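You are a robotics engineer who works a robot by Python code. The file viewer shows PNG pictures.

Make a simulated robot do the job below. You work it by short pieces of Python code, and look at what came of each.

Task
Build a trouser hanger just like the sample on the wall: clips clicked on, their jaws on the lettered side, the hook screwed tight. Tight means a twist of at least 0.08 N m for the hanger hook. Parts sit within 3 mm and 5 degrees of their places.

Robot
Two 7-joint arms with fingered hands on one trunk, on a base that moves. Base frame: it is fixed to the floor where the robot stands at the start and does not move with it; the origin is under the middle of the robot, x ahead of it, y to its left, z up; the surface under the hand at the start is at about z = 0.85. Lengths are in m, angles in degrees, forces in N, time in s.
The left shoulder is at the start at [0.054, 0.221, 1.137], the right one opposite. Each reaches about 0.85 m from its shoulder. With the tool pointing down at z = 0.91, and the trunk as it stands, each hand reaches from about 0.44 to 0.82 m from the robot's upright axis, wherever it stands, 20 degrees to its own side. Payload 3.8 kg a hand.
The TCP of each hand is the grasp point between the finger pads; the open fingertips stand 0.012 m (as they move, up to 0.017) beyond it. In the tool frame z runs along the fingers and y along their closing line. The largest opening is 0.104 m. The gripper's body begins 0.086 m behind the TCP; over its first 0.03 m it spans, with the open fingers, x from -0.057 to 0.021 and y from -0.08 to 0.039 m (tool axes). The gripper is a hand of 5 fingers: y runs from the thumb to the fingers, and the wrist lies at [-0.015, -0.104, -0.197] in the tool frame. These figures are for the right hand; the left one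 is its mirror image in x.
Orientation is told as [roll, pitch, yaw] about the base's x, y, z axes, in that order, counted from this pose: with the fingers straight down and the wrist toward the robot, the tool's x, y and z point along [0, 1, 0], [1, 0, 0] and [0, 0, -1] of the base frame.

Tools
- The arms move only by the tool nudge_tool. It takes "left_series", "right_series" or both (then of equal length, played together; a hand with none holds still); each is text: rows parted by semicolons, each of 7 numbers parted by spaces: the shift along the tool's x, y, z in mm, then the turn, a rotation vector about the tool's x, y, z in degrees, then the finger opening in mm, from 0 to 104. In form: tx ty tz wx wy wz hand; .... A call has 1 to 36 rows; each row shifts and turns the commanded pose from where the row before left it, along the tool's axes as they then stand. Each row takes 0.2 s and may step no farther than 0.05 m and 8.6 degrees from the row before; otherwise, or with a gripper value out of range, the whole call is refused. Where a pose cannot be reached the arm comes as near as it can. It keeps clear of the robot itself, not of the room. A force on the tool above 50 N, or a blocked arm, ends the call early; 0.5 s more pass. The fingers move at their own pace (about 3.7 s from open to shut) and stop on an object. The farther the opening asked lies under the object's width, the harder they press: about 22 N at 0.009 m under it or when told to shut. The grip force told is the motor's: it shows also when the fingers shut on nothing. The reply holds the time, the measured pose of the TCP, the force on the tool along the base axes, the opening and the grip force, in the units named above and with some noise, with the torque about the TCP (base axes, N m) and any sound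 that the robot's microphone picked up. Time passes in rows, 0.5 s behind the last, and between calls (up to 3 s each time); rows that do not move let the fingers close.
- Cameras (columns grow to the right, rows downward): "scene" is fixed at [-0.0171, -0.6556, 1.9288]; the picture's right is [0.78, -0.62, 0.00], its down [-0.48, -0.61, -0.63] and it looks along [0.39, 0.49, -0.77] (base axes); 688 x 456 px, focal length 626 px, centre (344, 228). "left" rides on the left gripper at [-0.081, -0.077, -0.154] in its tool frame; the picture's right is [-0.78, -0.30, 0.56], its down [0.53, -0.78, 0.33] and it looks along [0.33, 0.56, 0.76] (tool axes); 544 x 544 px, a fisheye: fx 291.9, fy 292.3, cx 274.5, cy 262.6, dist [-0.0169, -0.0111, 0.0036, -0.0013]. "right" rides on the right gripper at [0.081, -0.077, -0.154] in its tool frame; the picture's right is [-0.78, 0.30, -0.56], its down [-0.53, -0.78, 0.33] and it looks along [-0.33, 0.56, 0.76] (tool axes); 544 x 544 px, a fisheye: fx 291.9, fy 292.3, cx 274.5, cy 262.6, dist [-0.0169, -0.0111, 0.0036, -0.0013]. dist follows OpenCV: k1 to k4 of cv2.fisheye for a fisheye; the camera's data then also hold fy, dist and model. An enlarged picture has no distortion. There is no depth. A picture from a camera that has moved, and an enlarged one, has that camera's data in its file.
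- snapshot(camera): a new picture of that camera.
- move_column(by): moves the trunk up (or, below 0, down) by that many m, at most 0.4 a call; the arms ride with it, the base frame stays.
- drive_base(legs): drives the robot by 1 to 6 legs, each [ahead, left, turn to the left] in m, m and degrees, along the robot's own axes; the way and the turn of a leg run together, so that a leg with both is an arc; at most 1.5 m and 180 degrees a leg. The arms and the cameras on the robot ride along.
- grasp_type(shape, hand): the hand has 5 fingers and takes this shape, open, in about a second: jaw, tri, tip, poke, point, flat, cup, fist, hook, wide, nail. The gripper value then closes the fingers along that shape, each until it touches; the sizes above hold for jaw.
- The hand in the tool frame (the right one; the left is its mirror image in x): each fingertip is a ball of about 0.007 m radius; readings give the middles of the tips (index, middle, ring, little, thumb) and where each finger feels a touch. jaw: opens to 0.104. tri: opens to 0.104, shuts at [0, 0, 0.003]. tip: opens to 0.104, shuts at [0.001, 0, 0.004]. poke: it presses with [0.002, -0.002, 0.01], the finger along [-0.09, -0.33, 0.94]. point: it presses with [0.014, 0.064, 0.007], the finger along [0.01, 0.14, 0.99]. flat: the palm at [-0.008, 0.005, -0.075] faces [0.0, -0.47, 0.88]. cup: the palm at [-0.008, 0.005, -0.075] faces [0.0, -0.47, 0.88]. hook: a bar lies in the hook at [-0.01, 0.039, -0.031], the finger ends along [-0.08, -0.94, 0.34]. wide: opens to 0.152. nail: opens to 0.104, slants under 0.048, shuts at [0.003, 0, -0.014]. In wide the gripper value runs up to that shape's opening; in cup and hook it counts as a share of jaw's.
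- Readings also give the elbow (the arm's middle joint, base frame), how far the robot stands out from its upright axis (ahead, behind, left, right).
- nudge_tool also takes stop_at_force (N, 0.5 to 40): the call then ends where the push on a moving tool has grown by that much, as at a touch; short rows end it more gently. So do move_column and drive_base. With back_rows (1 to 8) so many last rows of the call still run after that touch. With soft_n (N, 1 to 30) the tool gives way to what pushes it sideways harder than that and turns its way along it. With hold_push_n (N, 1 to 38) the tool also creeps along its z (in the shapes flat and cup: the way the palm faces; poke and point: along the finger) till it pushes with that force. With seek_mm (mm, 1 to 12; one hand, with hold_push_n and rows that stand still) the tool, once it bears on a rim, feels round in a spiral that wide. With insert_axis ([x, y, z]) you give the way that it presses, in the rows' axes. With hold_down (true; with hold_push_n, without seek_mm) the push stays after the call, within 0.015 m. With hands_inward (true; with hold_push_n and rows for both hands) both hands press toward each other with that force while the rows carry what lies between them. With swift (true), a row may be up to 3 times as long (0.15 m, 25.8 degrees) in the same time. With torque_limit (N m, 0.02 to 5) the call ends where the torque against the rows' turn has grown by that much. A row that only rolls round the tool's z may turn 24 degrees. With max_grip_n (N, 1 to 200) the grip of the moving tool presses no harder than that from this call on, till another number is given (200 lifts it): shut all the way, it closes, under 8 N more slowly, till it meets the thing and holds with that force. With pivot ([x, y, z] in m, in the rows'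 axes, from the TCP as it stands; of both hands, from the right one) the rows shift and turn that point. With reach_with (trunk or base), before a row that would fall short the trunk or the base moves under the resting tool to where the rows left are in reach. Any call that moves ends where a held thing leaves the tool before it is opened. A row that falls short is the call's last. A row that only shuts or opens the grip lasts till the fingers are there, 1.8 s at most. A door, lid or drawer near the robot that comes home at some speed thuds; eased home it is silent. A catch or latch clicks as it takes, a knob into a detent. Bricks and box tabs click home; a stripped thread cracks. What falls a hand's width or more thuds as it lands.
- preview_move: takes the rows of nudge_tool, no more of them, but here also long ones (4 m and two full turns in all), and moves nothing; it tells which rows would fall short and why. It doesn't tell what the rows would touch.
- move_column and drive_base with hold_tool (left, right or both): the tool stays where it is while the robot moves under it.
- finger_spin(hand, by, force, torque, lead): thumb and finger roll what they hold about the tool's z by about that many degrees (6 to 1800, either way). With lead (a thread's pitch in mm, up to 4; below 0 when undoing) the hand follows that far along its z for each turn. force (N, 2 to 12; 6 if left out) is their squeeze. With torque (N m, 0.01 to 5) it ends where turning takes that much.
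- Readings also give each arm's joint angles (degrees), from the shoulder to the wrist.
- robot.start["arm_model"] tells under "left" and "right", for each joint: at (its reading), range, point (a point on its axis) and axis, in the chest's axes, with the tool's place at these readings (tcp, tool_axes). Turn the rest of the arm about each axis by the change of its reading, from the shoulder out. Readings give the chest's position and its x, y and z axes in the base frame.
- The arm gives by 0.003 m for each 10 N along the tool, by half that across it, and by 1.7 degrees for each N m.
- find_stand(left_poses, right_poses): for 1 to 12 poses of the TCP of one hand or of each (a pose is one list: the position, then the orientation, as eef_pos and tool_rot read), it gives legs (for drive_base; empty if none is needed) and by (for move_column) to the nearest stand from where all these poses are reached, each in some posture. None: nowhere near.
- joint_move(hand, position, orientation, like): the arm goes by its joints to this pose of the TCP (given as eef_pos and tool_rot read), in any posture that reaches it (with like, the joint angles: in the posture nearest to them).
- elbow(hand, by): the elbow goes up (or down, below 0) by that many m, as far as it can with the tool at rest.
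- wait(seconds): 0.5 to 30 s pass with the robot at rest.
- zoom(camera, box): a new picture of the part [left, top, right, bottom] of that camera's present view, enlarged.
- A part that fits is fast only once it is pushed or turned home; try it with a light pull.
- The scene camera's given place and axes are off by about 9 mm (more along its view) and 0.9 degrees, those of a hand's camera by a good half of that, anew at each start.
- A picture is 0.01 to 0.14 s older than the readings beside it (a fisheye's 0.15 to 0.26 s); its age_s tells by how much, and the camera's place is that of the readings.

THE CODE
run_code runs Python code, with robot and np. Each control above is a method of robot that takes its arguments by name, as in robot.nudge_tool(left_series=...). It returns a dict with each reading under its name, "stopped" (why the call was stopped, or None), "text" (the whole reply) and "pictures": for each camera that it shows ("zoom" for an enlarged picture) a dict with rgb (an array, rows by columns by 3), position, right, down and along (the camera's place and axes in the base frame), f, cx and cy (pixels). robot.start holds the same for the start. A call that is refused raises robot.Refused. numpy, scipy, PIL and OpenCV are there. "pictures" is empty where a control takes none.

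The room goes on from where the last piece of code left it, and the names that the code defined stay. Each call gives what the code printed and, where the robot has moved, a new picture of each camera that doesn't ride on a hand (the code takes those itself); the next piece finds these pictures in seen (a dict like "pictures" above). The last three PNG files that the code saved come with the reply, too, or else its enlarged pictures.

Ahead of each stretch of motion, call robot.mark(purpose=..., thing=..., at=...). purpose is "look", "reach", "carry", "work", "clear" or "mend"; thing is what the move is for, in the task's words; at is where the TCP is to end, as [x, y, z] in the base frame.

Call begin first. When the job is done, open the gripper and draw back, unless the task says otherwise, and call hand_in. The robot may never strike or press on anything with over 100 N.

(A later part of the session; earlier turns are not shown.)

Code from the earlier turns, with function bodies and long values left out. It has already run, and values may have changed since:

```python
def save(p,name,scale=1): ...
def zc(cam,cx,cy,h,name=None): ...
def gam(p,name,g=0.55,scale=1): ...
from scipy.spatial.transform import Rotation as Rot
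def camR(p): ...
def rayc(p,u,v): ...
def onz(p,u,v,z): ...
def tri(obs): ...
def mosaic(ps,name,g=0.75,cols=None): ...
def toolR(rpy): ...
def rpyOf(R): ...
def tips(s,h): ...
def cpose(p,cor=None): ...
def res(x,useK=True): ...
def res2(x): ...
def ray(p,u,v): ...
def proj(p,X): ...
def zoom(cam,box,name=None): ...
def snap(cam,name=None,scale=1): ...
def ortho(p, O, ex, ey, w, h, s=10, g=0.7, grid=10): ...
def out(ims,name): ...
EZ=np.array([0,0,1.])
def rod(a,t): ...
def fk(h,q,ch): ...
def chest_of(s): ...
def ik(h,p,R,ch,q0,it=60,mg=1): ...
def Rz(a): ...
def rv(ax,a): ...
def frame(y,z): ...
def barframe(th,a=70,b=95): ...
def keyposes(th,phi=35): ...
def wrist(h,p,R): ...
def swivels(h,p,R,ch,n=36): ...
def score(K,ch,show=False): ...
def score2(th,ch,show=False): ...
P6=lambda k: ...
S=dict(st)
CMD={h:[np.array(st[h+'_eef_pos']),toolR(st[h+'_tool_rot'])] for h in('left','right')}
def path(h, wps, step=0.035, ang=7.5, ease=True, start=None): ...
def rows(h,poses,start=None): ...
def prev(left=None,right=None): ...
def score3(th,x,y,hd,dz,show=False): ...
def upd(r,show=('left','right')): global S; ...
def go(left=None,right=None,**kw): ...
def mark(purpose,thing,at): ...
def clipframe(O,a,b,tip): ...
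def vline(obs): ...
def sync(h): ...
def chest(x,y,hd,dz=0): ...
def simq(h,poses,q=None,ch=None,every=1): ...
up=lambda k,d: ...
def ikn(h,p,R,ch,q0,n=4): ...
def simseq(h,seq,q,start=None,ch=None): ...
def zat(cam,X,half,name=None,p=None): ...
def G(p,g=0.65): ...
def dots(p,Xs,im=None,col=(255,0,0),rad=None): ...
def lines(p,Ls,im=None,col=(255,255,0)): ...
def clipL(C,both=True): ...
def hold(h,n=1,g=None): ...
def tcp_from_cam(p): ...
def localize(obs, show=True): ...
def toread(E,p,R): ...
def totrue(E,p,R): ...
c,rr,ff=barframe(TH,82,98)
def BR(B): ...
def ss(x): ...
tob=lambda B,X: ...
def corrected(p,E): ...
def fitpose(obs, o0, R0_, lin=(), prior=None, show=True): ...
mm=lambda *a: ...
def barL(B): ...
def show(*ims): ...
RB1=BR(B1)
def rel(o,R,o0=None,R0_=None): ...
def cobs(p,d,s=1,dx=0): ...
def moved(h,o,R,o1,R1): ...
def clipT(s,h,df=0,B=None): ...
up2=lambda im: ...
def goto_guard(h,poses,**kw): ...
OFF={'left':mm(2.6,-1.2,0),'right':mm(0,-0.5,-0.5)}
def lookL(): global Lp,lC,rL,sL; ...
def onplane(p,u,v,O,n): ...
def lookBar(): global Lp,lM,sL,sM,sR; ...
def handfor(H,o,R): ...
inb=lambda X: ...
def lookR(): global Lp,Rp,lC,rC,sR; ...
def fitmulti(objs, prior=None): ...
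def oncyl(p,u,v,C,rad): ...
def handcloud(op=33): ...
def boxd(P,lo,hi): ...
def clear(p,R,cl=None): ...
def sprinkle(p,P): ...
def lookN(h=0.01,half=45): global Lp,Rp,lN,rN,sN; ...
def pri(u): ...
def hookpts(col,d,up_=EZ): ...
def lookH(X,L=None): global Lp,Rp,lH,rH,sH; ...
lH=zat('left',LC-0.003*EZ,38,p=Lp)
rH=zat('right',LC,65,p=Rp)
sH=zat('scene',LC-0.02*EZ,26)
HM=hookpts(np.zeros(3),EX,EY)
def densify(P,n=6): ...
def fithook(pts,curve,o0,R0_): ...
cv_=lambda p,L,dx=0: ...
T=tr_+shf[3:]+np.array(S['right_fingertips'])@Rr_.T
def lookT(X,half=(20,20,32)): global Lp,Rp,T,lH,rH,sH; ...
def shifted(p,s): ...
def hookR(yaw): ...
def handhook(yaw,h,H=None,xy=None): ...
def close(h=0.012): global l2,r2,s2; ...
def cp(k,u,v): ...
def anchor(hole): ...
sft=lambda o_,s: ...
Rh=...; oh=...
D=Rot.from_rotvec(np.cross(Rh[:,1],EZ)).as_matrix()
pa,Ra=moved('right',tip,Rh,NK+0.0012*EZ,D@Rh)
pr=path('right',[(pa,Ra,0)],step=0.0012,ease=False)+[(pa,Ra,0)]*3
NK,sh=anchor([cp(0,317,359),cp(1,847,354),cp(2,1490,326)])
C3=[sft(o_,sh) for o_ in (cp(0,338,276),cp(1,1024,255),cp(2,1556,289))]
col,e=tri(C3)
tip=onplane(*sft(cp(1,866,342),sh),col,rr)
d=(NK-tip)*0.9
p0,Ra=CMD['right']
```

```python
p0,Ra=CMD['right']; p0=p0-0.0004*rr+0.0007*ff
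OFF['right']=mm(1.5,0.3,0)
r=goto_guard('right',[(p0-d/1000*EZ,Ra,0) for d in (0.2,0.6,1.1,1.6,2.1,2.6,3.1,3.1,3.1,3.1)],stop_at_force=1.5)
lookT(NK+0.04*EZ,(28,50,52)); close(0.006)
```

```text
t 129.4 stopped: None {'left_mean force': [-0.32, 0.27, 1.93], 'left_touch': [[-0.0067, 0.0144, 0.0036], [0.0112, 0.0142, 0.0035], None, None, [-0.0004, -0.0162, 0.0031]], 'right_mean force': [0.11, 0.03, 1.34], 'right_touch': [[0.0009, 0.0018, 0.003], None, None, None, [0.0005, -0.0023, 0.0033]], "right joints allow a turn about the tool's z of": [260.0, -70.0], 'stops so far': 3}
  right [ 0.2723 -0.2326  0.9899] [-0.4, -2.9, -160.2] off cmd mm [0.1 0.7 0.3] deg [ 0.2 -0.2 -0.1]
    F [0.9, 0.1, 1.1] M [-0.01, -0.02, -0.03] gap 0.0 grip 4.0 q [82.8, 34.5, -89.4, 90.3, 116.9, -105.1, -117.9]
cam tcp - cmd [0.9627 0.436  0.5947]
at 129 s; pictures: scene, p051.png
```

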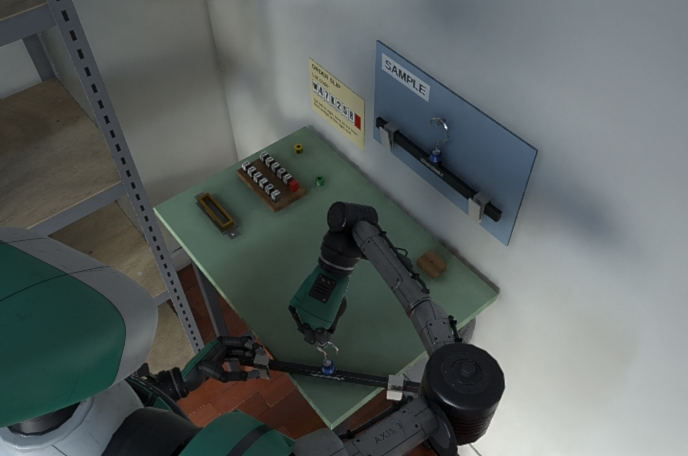

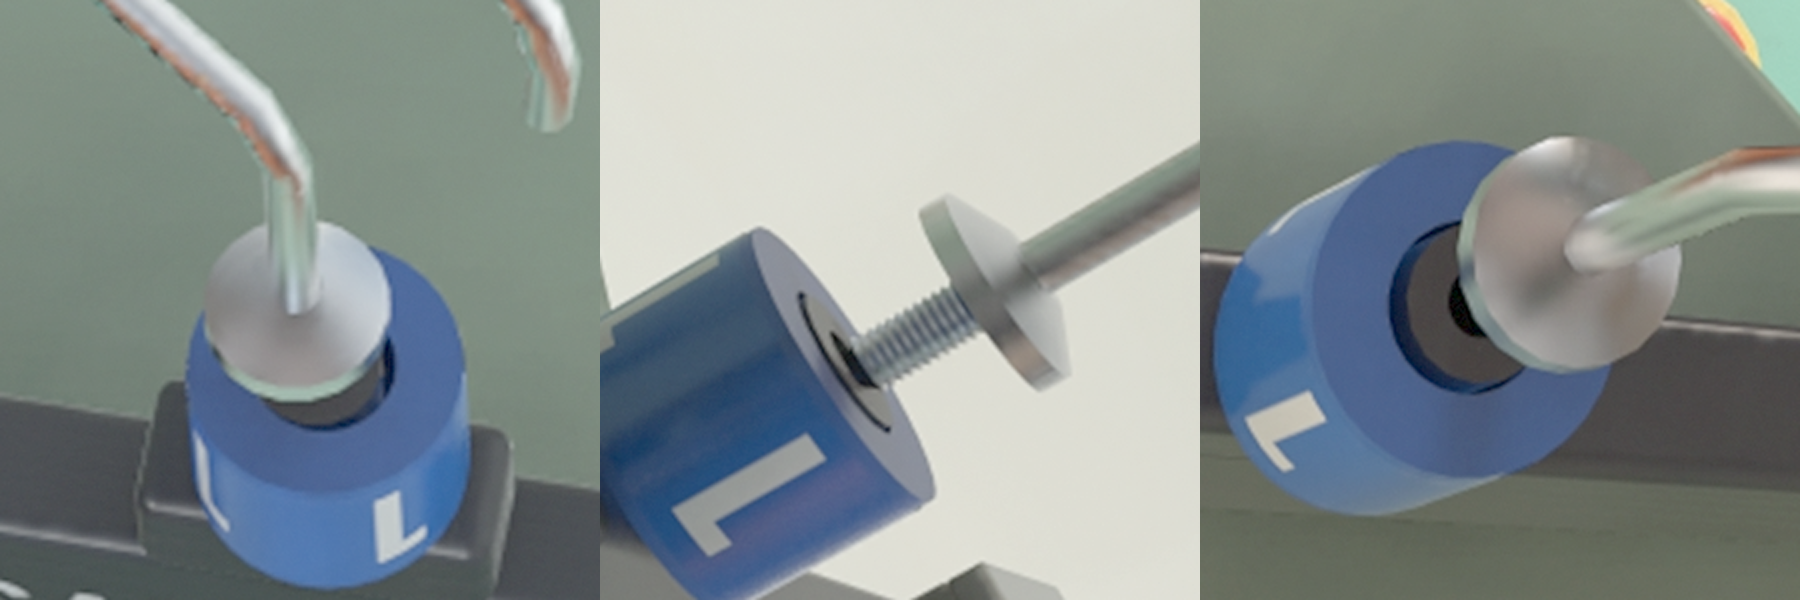

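```python
NK,sh=anchor([cp(0,316,364),cp(1,850,361),cp(2,1479,305)])
C3=[sft(o_,sh) for o_ in (cp(0,296,303),cp(1,1009,285),cp(2,1576,251))]
col,e=tri(C3); tip=onplane(*sft(cp(1,855,374),sh),col,rr); print('collar',RB1.T@(col-NK)*1000,e,'tip',RB1.T@(tip-NK)*1000)
print('tips mid',RB1.T@((T[0]+T[4])/2+sh[3:]-NK)*1000); show(G(sH),G(lH),G(rH))
```

```text
collar [-0.9219 11.8965  1.1754] [np.float64(0.0), np.float64(0.1), np.float64(0.1)] tip [-0.9219  0.0357  1.1963]
tips mid [-0.2809 88.2442  0.5499]
at 129 s; pictures: p052.png
```

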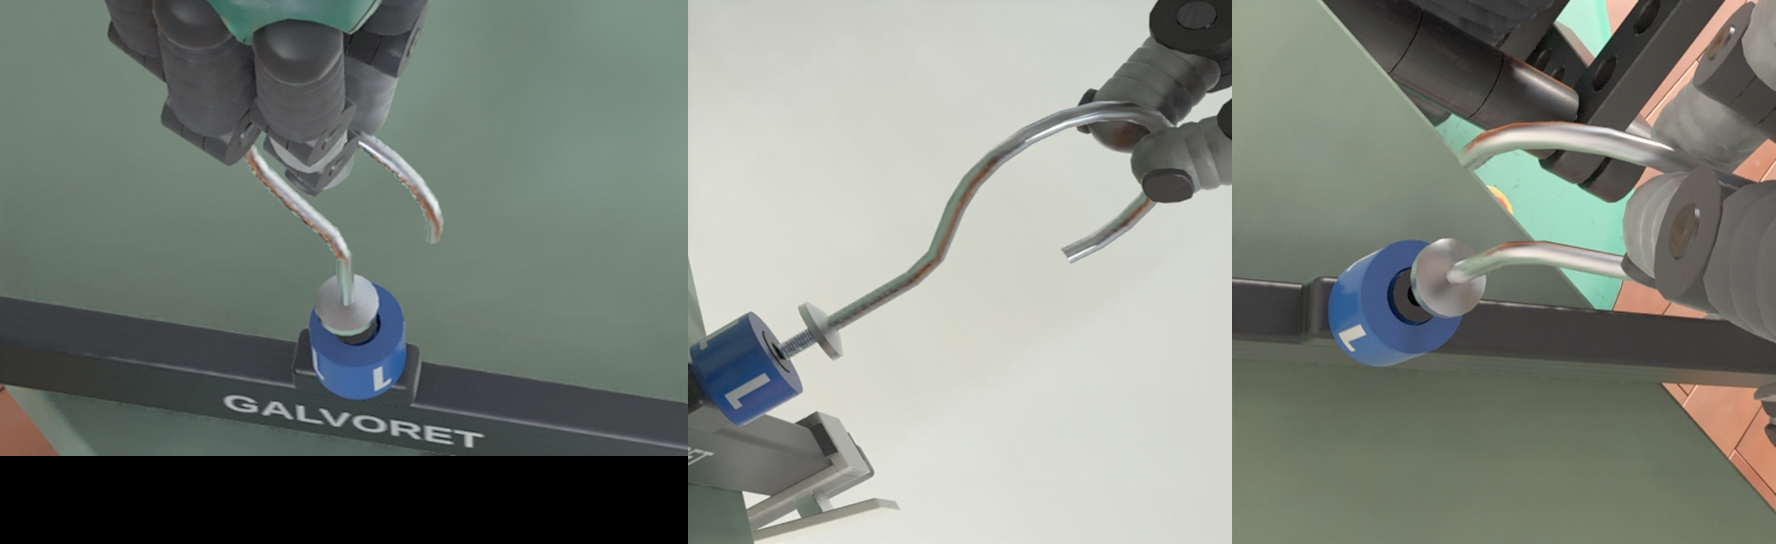

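```python
p0,Ra=CMD['right']; d=0.0008*rr-0.0012*ff
pr=[(p0+a*d+b/1000*EZ,Ra,0) for a,b in ((0.1,0.7),(0.5,1.3),(1,1.4),(1,1.0),(1,0.4),(1,-0.2),(1,-0.7),(1,-0.7),(1,-0.7),(1,-0.7))]
r=go(right=pr)
lookT(NK+0.04*EZ,(28,50,52)); close(0.006)
```

```text
t 131.5 stopped: None {'left_mean force': [-0.11, 0.04, 1.08], 'left_touch': [[-0.0068, 0.0154, 0.0038], [0.0112, 0.016, 0.0037], None, None, [-0.0013, -0.0149, 0.0032]], 'right_mean force': [-0.24, 0.04, -0.37], "right joints allow a turn about the tool's z of": [260.0, -70.0], 'stops so far': 3}
  right [ 0.274  -0.2331  0.9879] [-0.2, -2.9, -160.1] off cmd mm [ 0.3  0.1 -1. ] deg [-0.  -0.3  0. ]
    F [0.2, 0.5, -0.6] M [0.03, 0.06, 0.01] gap 0.0 grip 3.5 q [82.6, 34.4, -89.5, 89.8, 116.6, -105.1, -118.2]
cam tcp - cmd [ 1.1938  0.5569 -0.5418]
at 132 s; pictures: scene, p053.png
```

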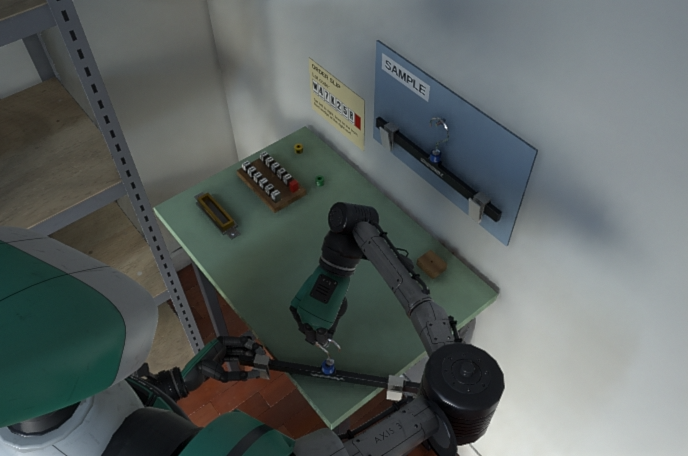

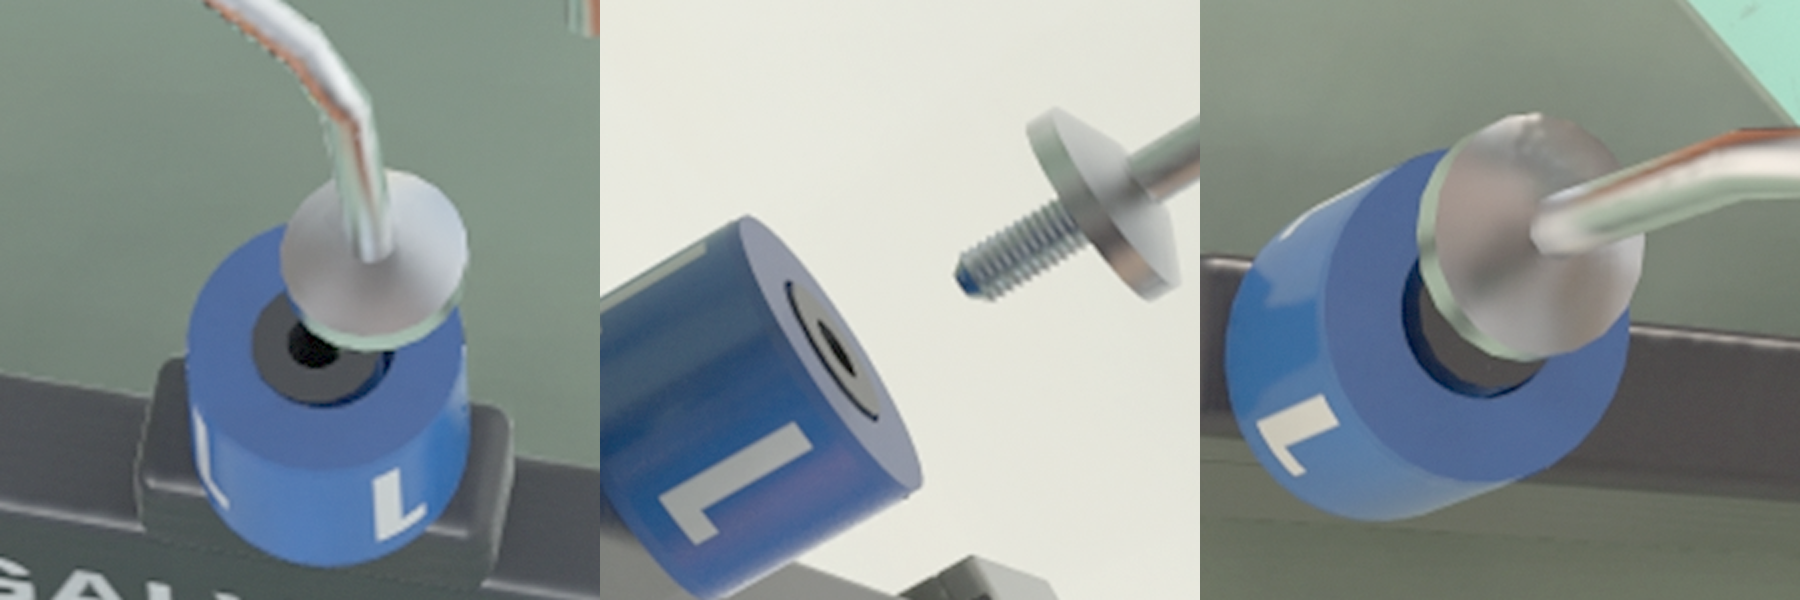

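```python
r=upd(robot.wait(seconds=1.0),['right']); print(S['right_fingertips'])
lookT(NK+0.052*EZ,(28,54,52)); show(G(sH),G(lH),G(rH)); close(0.009)
```

```text
t 132.5 stopped: None {'left_mean force': [0.13, 0.04, 0.82], 'left_touch': [[-0.0067, 0.0146, 0.0044], [0.0108, 0.0147, 0.0039], None, None, [-0.0009, -0.0152, 0.0024]], 'right_mean force': [-0.13, -0.29, -0.19], 'stops so far': 3}
  right [ 0.274  -0.2329  0.988 ] [-0.5, -3.0, -160.2] off cmd mm [ 0.3  0.3 -0.9] deg [ 0.2 -0.1 -0.1]
    F [0.0, -1.1, -0.3] M [0.01, 0.0, -0.04] gap 0.0 grip 3.9 q [82.6, 34.4, -89.5, 89.8, 116.6, -105.1, -118.2]
[[0.0025, 0.0052, 0.0038], [-0.01, -0.0035, -0.0553], [-0.0247, -0.0056, -0.063], [-0.0363, -0.0063, -0.0682], [0.0006, -0.0049, 0.0028]]
cam tcp - cmd [ 1.2143  0.683  -0.3481]
at 133 s; pictures: scene, p054.png, p055.png
```

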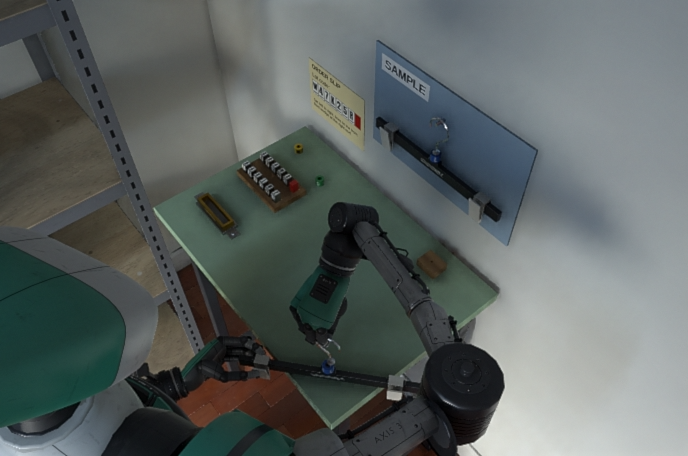

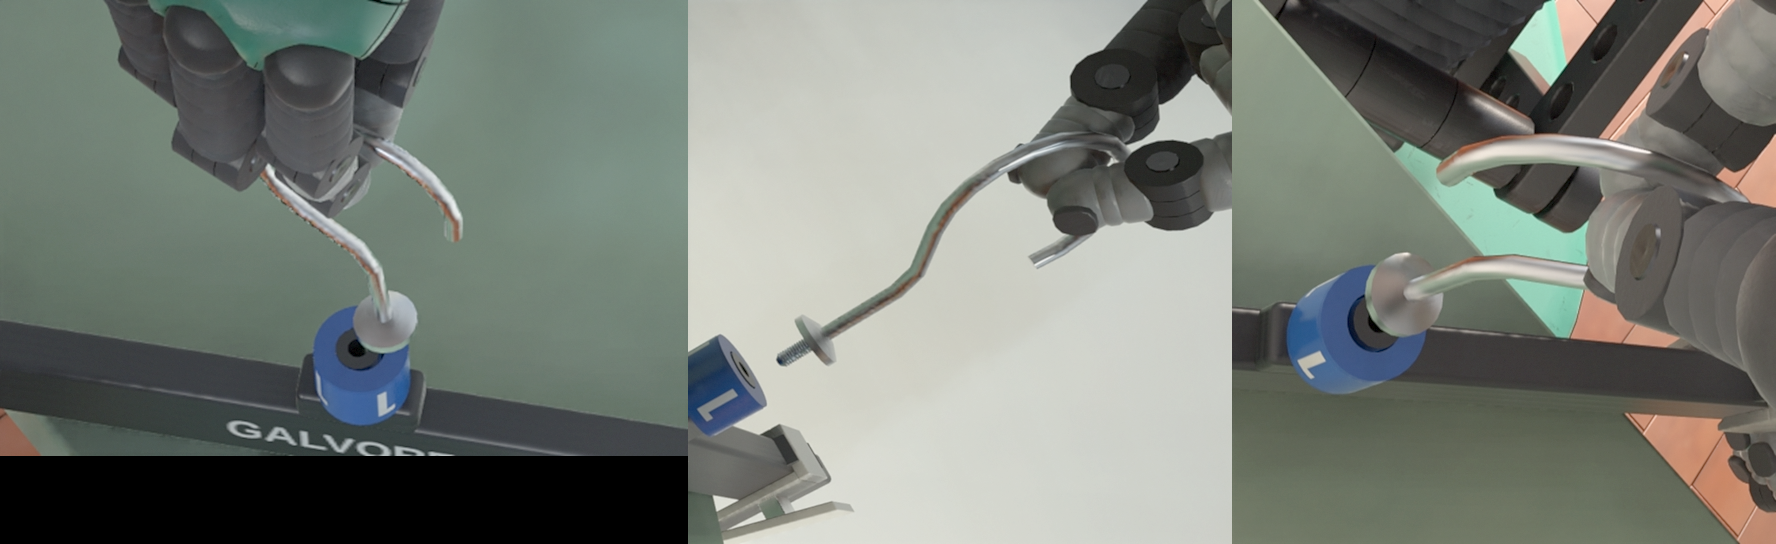

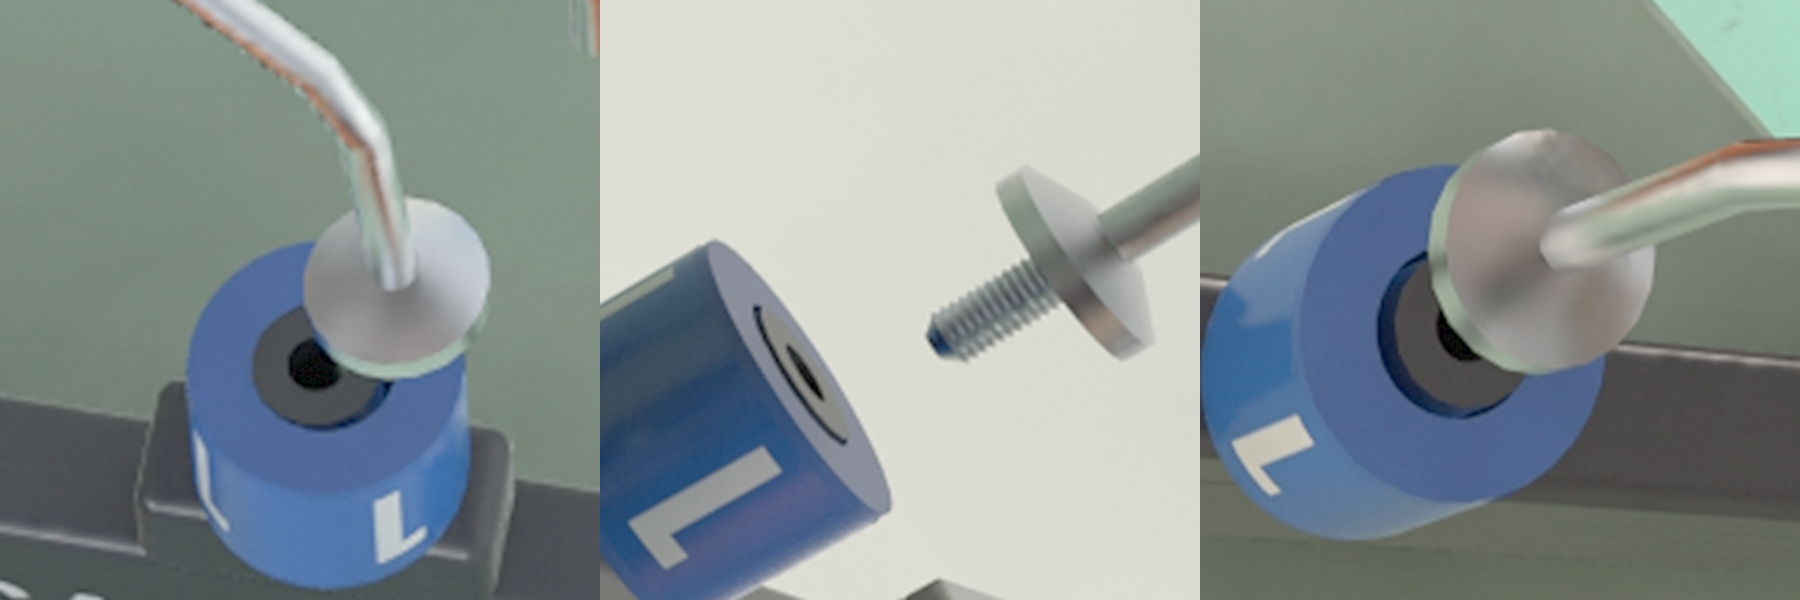

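```python
NK,sh=anchor([cp(0,316,364),cp(1,805,371),cp(2,1467,328)])
C3=[sft(o_,sh) for o_ in (cp(0,396,280),cp(1,1090,253),cp(2,1549,243))]
col,e=tri(C3); print('collar',RB1.T@(col-NK)*1000,e)
oh,Rh,shf=fithook([o_+(np.zeros(3),) for o_ in C3]+[sft(cp(1,934,347),sh)+(mm(0,-12,0),)],
  [sft(o_,sh) for o_ in cv_(lH,[(865,310),(965,190),(1030,152),(1085,140),(1060,247)],688)+cv_(rH,[(1550,272),(1550,149),(1640,163),(1485,155)],1232)+cv_(sH,[(290,197),(405,165),(440,196)])],col,hookR(200))
tip=oh+Rh@mm(0,-12,0)
print('tip',RB1.T@(tip-NK)*1000,'axis',np.degrees(RB1.T@Rh[:,1]),'top',RB1.T@(oh+Rh@mm(0,79,0)-NK)*1000)
print('tips mid',RB1.T@((T[0]+T[4])/2+sh[3:]-NK)*1000,'in hook',(T[[0,4]]+sh[3:]-oh)@Rh*1000)
```

```text
collar [ 5.6154 19.6361  1.0613] [np.float64(1.5), np.float64(0.3), np.float64(1.5)]
res [0.2 0.2 0.3 0.1] [ 0.   0.1  0.2  0.   0.3  0.1 -0.1 -0.3  0.2  0.2  0.2  0.2] shift [-1.  -0.1 -0.7  1.7 -2.3 -0.4]
tip [7.6655 6.4118 1.2806] axis [-4.4285 57.1223 -0.4908] top [ 0.6319 97.1362  0.5011]
tips mid [ 2.0364 87.5458 -0.1107] in hook [[-0.7351 69.13   -4.3311]
 [-0.2474 69.5406  5.9749]]
at 133 s; pictures: none, as the robot has not moved
```

```python
mark('mend','hanger hook',CMD['right'][0]-0.009*EZ)
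p0,Ra=CMD['right']; d=-0.0055*rr-0.0013*ff-0.0048*EZ
r=go(right=[(p0+ss(k/8)*d,Ra,0) for k in range(1,9)]+[(p0+d,Ra,0)]*5)
lookT(NK+0.047*EZ,(28,54,52)); close(0.006)
```

```text
t 135.3 stopped: None {'left_mean force': [0.09, 0.0, 0.66], 'left_touch': [[-0.0067, 0.0155, 0.0042], [0.011, 0.0155, 0.0033], None, None, [-0.0012, -0.0147, 0.003]], 'right_mean force': [-0.06, 0.25, -0.02], "right joints allow a turn about the tool's z of": [260.0, -70.0], 'stops so far': 3}
  right [ 0.2715 -0.227   0.9825] [-0.5, -3.0, -160.2] off cmd mm [ 0.4  1.1 -1.6] deg [ 0.2 -0.1 -0.1]
    F [-0.8, 0.8, 0.1] M [0.01, 0.0, 0.0] gap 0.0 grip 4.1 q [82.0, 33.4, -89.5, 89.2, 116.2, -104.6, -118.0]
cam tcp - cmd [ 0.4481  1.1058 -0.0133]
at 135 s; pictures: scene, p056.png
```

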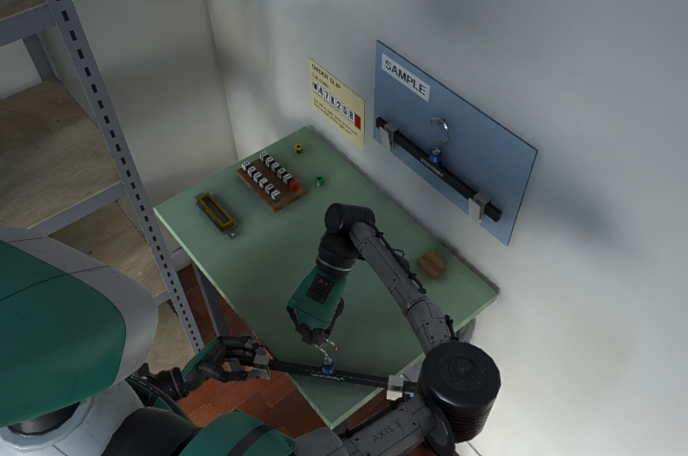

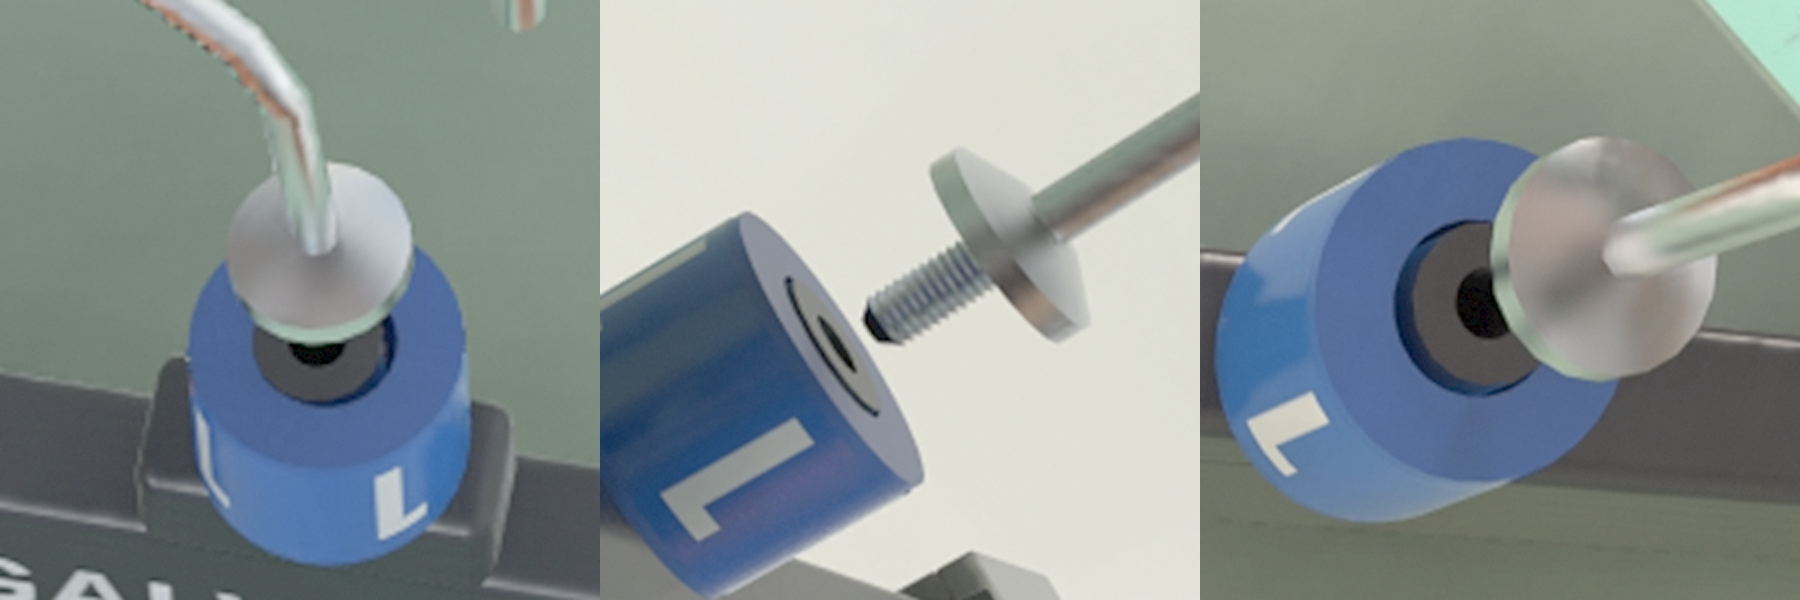

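```python
NK,sh=anchor([cp(0,317,341),cp(1,837,343),cp(2,1488,303)])
C3=[sft(o_,sh) for o_ in (cp(0,319,243),cp(1,1025,236),cp(2,1611,255))]
col,e=tri(C3); print('collar',RB1.T@(col-NK)*1000,e,[RB1.T@(onz(*o_,col[2])-NK)*1000 for o_ in (C3[0],C3[2])])
tip=col-0.012*Rh[:,1]; print('tip',RB1.T@(tip-NK)*1000, RB1.T@(onplane(*sft(cp(1,869,328),sh),tip,rr)-NK)*1000)
d=0.7*(NK-tip); d[2]=0
if np.linalg.norm(d)<0.001:
    p0,Ra=CMD['right']
    r=go(right=[(p0+d-k/1000*EZ,Ra,0) for k in (0.5,1,1.5,1.9,2.3,2.7,3.1,3.5,4,4.5,5,5,5,5)])
    lookT(NK+0.047*EZ,(28,54,52)); show(G(sH),G(lH),G(rH)); close(0.006)
```

```text
collar [-0.2052 14.9236 -0.1932] [np.float64(0.8), np.float64(0.5), np.float64(0.8)] [array([ 0.4717, 14.9236, -0.6562]), array([-1.076 , 14.9236,  0.079 ])]
tip [ 0.7223  2.96   -0.0904] [ 0.7223  2.2464 -0.0346]
t 138.2 stopped: None {'left_mean force': [0.16, 0.45, 0.92], 'left_touch': [[-0.0063, 0.0152, 0.0039], [0.0111, 0.0147, 0.004], None, None, [-0.0007, -0.0143, 0.0031]], 'right_mean force': [0.12, 0.03, -0.31], "right joints allow a turn about the tool's z of": [260.0, -70.0], 'stops so far': 3}
  right [ 0.2707 -0.2264  0.9789] [-0.5, -3.0, -160.2] off cmd mm [-0.1  1.4 -0.2] deg [ 0.2 -0.1 -0.1]
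    F [-0.3, 0.0, 1.0] M [-0.01, -0.01, -0.03] gap 0.0 grip 3.9 q [81.5, 33.2, -89.6, 88.9, 115.8, -104.3, -118.3]
cam tcp - cmd [ 1.3964  0.9699 -0.3364]
at 138 s; pictures: scene, p057.png, p058.png
```

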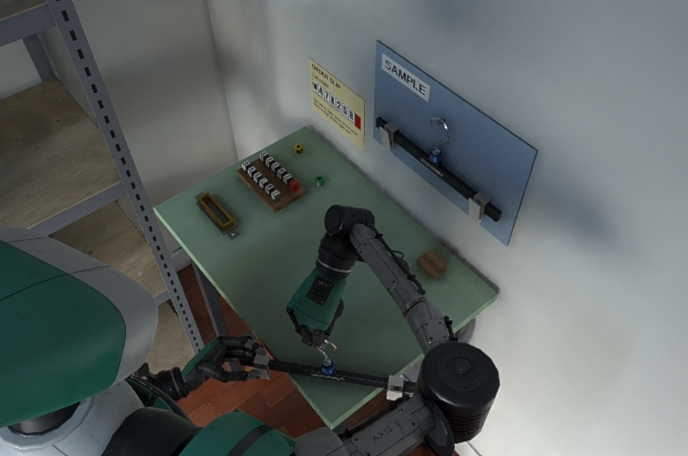

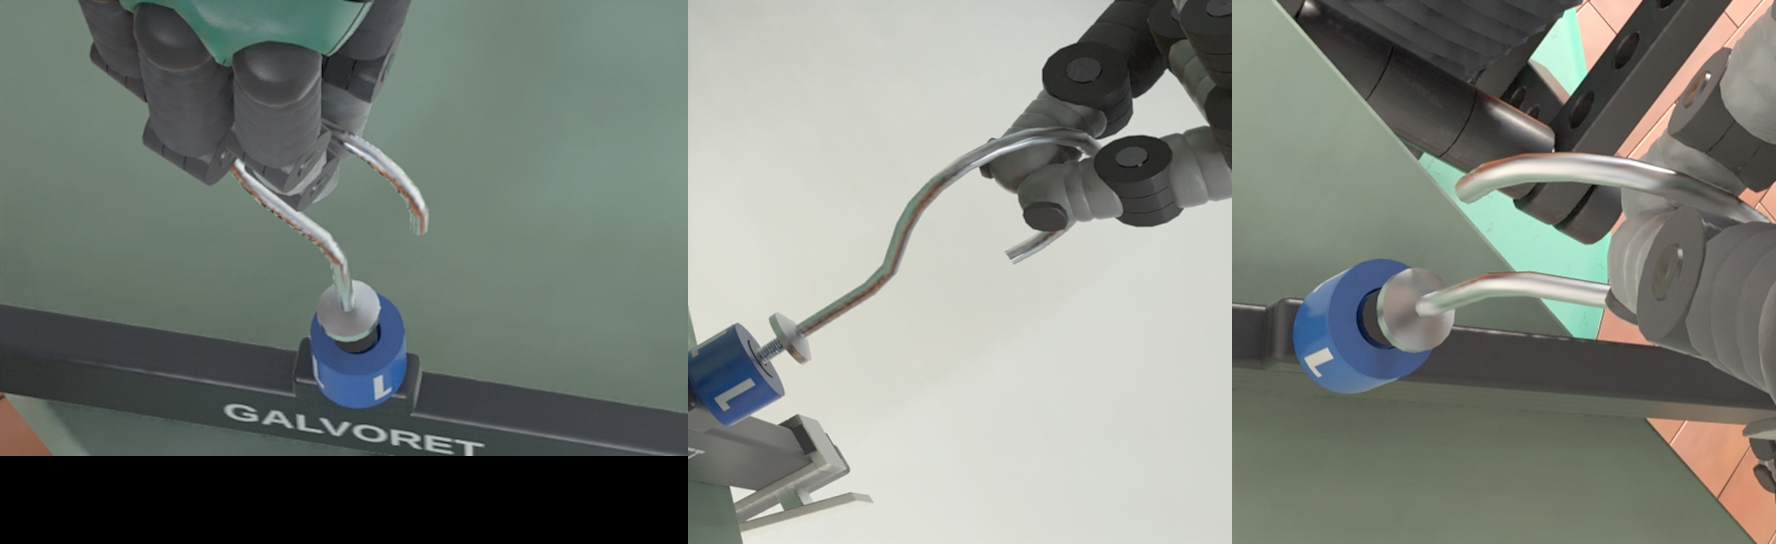

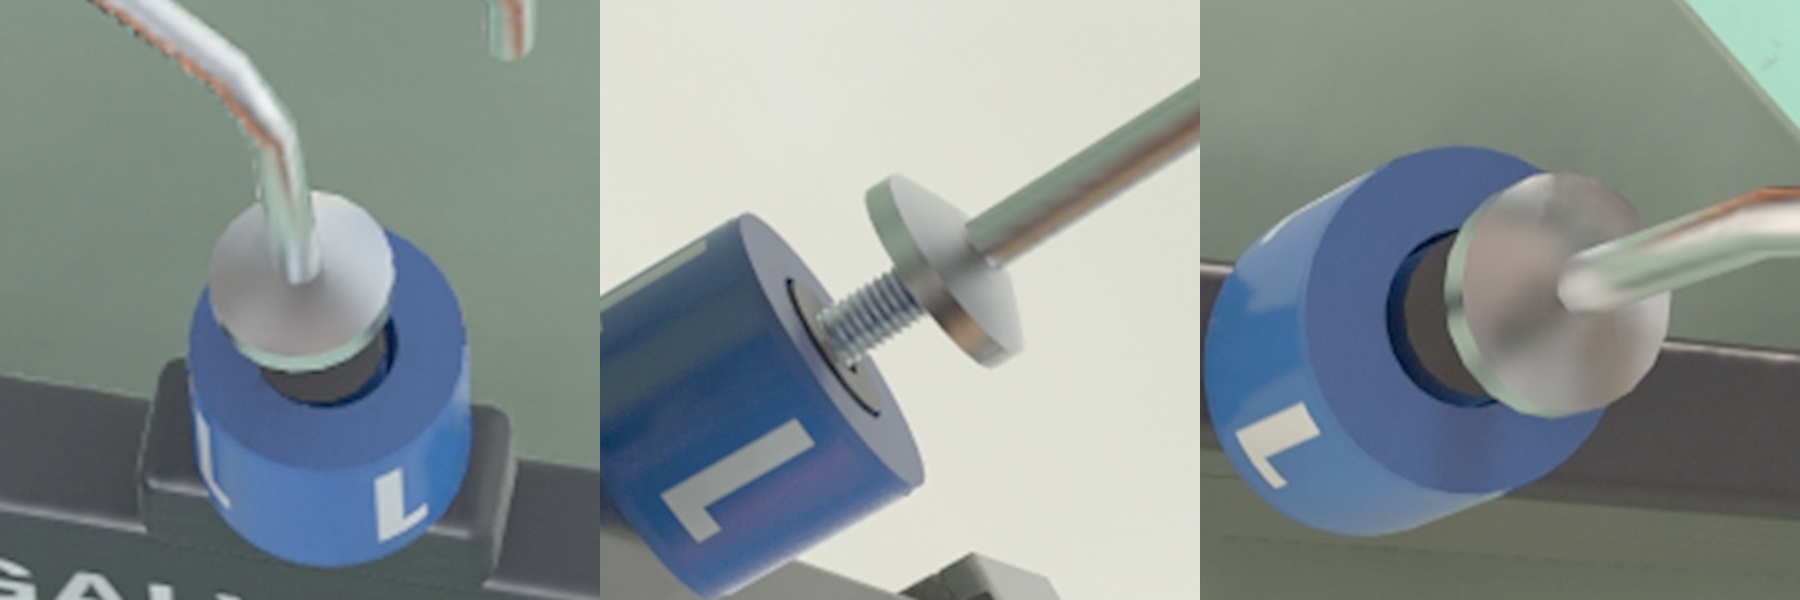

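```python
import inspect
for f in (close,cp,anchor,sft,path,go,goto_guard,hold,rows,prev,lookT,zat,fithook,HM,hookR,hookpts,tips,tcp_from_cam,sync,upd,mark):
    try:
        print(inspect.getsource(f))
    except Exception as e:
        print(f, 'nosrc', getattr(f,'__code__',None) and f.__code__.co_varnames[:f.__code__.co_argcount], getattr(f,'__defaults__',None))
print(S['text'] if 'text' in S else S.keys())
close(0.06)
```

```text
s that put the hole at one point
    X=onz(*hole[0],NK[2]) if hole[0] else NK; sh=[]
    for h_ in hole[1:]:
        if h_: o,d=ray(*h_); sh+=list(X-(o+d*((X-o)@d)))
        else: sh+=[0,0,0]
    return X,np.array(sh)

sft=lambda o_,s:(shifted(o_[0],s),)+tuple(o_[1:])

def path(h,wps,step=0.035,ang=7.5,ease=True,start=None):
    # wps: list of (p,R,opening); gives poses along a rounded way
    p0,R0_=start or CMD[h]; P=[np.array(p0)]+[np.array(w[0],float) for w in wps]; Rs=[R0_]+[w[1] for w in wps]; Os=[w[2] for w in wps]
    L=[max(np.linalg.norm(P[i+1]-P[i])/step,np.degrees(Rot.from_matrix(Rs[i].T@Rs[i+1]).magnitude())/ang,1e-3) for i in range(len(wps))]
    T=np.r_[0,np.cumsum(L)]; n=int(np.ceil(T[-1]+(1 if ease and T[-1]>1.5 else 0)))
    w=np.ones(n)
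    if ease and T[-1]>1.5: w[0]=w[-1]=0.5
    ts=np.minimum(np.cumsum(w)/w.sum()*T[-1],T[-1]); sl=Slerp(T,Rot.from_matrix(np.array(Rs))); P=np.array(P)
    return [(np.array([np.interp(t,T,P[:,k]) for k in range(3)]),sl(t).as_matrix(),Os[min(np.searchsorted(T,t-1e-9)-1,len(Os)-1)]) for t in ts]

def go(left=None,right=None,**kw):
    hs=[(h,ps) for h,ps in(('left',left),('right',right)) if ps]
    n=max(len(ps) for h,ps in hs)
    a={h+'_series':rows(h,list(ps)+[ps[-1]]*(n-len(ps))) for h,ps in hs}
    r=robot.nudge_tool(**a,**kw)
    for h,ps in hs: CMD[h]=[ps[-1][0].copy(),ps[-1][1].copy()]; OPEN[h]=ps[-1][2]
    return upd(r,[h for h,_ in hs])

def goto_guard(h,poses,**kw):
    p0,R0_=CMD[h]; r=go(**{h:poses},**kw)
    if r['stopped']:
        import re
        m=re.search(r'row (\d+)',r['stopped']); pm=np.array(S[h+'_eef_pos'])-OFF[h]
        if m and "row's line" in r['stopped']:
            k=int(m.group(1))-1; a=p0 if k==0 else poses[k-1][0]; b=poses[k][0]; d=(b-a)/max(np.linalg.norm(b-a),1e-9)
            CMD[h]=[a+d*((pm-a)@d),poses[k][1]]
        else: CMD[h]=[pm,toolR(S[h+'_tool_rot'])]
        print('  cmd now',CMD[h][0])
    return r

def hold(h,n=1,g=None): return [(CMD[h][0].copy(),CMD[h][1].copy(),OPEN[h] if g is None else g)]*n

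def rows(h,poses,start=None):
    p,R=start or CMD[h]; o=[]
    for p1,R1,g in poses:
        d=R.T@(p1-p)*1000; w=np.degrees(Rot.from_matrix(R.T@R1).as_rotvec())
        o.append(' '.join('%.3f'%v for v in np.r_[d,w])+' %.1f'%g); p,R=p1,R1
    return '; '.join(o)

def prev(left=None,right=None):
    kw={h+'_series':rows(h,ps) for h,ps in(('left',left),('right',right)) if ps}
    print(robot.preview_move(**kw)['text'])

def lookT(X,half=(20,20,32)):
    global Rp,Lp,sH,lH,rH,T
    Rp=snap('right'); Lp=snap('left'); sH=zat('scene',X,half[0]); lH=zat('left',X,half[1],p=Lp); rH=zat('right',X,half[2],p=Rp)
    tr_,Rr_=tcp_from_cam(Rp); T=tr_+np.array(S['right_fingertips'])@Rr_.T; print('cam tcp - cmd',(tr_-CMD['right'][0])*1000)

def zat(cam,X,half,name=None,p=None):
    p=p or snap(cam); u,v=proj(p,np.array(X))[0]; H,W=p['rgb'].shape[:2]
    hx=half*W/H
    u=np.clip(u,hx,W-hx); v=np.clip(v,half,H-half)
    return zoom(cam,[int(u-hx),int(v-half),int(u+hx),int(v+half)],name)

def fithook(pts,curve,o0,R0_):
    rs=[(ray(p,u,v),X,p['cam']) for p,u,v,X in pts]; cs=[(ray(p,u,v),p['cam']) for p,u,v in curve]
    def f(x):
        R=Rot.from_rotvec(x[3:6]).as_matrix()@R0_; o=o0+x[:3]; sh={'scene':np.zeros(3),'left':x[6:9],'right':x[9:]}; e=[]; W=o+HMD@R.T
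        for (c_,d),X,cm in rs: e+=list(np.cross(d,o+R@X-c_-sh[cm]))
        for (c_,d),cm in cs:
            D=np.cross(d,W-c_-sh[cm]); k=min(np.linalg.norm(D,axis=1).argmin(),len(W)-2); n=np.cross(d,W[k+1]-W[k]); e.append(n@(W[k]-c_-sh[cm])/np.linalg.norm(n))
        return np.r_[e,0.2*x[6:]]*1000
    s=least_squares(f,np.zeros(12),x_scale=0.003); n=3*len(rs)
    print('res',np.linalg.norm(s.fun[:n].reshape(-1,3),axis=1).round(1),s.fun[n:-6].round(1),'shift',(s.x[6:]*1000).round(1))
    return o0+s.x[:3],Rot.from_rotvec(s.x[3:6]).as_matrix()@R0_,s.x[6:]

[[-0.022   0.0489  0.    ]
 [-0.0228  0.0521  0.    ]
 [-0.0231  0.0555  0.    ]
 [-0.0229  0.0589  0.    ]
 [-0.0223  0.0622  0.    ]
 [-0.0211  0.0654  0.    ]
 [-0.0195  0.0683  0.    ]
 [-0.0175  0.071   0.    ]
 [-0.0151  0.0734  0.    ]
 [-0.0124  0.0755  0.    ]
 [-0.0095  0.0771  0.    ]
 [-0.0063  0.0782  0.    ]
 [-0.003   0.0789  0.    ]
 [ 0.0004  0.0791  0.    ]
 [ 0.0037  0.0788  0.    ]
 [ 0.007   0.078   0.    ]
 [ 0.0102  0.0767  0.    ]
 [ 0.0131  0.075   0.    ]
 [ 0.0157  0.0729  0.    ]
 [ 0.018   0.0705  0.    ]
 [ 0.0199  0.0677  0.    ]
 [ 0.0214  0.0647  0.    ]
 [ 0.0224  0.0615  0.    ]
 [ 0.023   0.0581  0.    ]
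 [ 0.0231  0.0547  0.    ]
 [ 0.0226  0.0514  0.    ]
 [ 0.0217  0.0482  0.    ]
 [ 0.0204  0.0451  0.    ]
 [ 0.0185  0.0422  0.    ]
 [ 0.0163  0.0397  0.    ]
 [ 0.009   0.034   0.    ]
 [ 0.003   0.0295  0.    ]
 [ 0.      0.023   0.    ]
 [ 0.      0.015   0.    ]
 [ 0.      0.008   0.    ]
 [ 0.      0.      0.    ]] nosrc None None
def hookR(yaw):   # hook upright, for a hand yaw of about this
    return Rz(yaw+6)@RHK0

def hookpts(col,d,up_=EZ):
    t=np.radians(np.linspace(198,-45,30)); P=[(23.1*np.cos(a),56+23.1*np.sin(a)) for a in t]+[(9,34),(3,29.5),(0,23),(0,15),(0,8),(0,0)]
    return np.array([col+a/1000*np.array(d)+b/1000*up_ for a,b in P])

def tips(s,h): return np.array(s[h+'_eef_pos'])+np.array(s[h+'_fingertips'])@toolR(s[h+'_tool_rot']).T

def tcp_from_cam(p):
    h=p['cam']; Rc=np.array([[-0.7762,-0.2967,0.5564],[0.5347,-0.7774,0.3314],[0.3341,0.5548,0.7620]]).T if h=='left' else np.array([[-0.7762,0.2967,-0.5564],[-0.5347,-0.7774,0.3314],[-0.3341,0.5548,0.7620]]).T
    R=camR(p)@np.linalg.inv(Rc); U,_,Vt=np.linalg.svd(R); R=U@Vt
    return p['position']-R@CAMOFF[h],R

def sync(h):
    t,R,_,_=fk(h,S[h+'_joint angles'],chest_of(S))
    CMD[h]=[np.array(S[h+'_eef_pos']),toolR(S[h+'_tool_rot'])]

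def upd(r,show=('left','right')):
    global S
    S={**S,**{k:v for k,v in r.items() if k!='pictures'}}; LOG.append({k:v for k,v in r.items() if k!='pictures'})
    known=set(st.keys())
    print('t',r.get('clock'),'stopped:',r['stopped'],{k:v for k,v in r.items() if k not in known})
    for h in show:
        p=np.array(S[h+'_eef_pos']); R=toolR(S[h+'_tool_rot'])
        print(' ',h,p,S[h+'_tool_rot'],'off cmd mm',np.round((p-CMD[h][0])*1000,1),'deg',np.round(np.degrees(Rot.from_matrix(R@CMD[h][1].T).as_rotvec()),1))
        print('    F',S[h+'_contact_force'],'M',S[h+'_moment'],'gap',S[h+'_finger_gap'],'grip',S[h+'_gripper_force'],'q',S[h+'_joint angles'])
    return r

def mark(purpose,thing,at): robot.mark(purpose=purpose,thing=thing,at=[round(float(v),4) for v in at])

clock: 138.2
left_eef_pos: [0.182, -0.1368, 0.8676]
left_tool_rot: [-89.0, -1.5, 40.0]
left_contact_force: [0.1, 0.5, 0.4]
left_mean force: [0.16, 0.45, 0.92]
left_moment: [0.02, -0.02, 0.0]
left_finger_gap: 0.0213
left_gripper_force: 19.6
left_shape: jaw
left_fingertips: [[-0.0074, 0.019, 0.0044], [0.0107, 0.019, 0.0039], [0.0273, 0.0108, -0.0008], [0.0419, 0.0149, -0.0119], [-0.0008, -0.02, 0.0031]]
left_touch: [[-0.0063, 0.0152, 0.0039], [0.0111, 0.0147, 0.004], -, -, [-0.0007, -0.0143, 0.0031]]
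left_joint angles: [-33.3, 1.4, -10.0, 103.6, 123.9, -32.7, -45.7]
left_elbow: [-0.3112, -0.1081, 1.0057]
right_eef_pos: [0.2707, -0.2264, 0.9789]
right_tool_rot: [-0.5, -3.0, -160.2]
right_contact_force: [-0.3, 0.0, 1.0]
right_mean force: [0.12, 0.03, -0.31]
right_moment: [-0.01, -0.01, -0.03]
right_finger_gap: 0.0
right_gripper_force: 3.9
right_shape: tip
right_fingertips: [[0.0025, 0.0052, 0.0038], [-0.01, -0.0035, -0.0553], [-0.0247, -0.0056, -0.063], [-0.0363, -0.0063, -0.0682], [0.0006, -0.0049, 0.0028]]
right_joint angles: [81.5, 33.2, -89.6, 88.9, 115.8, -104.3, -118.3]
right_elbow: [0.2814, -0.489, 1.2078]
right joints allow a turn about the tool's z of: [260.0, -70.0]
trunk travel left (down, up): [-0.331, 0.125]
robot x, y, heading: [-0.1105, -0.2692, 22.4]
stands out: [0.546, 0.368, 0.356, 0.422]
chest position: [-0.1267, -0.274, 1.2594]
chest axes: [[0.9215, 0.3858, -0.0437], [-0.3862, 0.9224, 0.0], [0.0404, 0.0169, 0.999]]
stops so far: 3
at 138 s; pictures: p059.png
```

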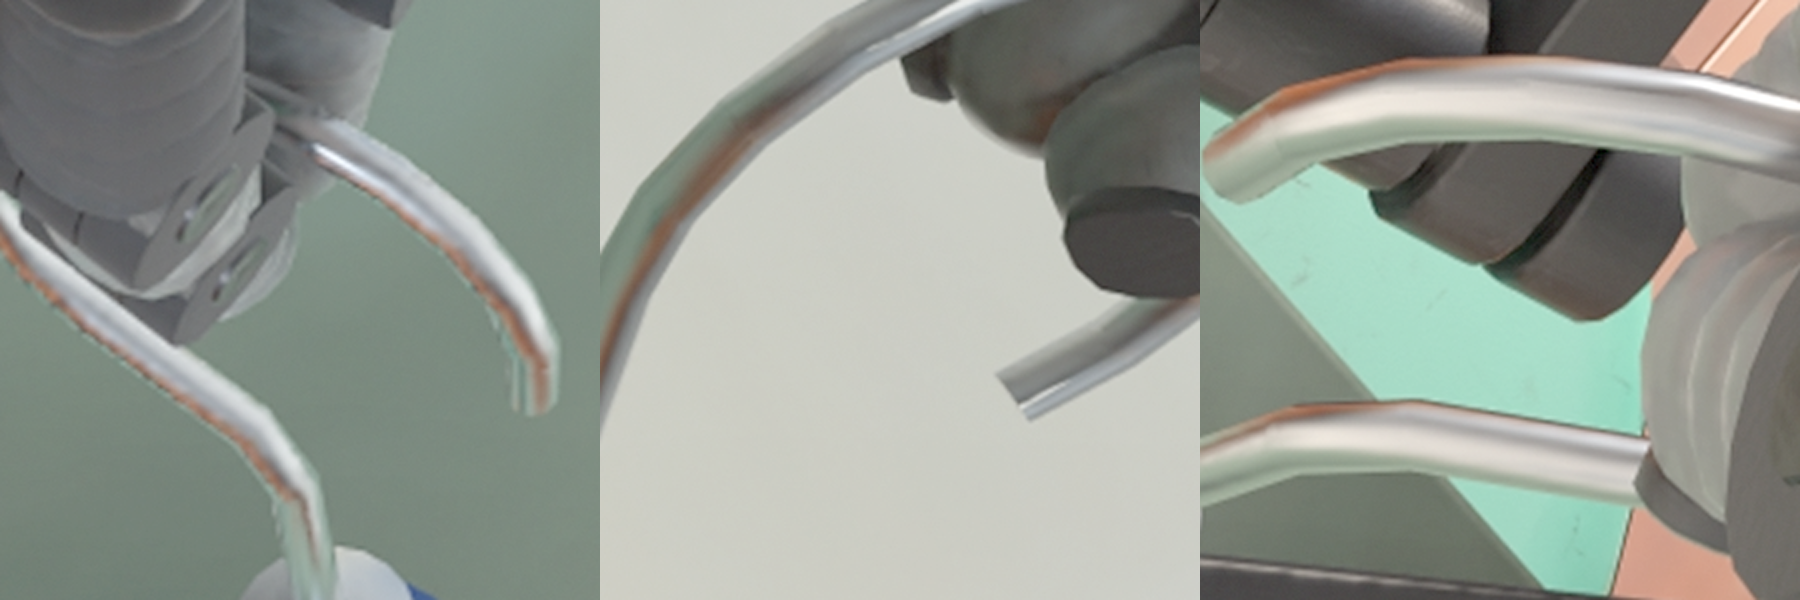

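```python
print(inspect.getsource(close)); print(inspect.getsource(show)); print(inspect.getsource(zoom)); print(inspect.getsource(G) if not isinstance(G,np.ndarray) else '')
print(NK, CMD['right'][0], rr, ff, OFF)
close(0.005)
```

```text
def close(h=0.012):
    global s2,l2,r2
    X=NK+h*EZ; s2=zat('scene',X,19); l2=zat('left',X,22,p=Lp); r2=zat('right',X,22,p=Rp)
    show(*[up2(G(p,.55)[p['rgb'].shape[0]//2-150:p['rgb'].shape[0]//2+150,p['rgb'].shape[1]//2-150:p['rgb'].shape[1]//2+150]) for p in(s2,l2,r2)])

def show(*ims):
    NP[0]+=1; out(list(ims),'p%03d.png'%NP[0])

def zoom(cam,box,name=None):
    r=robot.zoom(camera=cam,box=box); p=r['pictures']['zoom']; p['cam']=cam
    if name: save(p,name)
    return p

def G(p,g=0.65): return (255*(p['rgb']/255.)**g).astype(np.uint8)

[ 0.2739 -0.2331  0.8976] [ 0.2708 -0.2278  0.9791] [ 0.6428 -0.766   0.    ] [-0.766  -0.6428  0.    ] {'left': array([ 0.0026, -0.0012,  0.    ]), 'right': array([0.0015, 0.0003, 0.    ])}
at 138 s; pictures: p060.png
```

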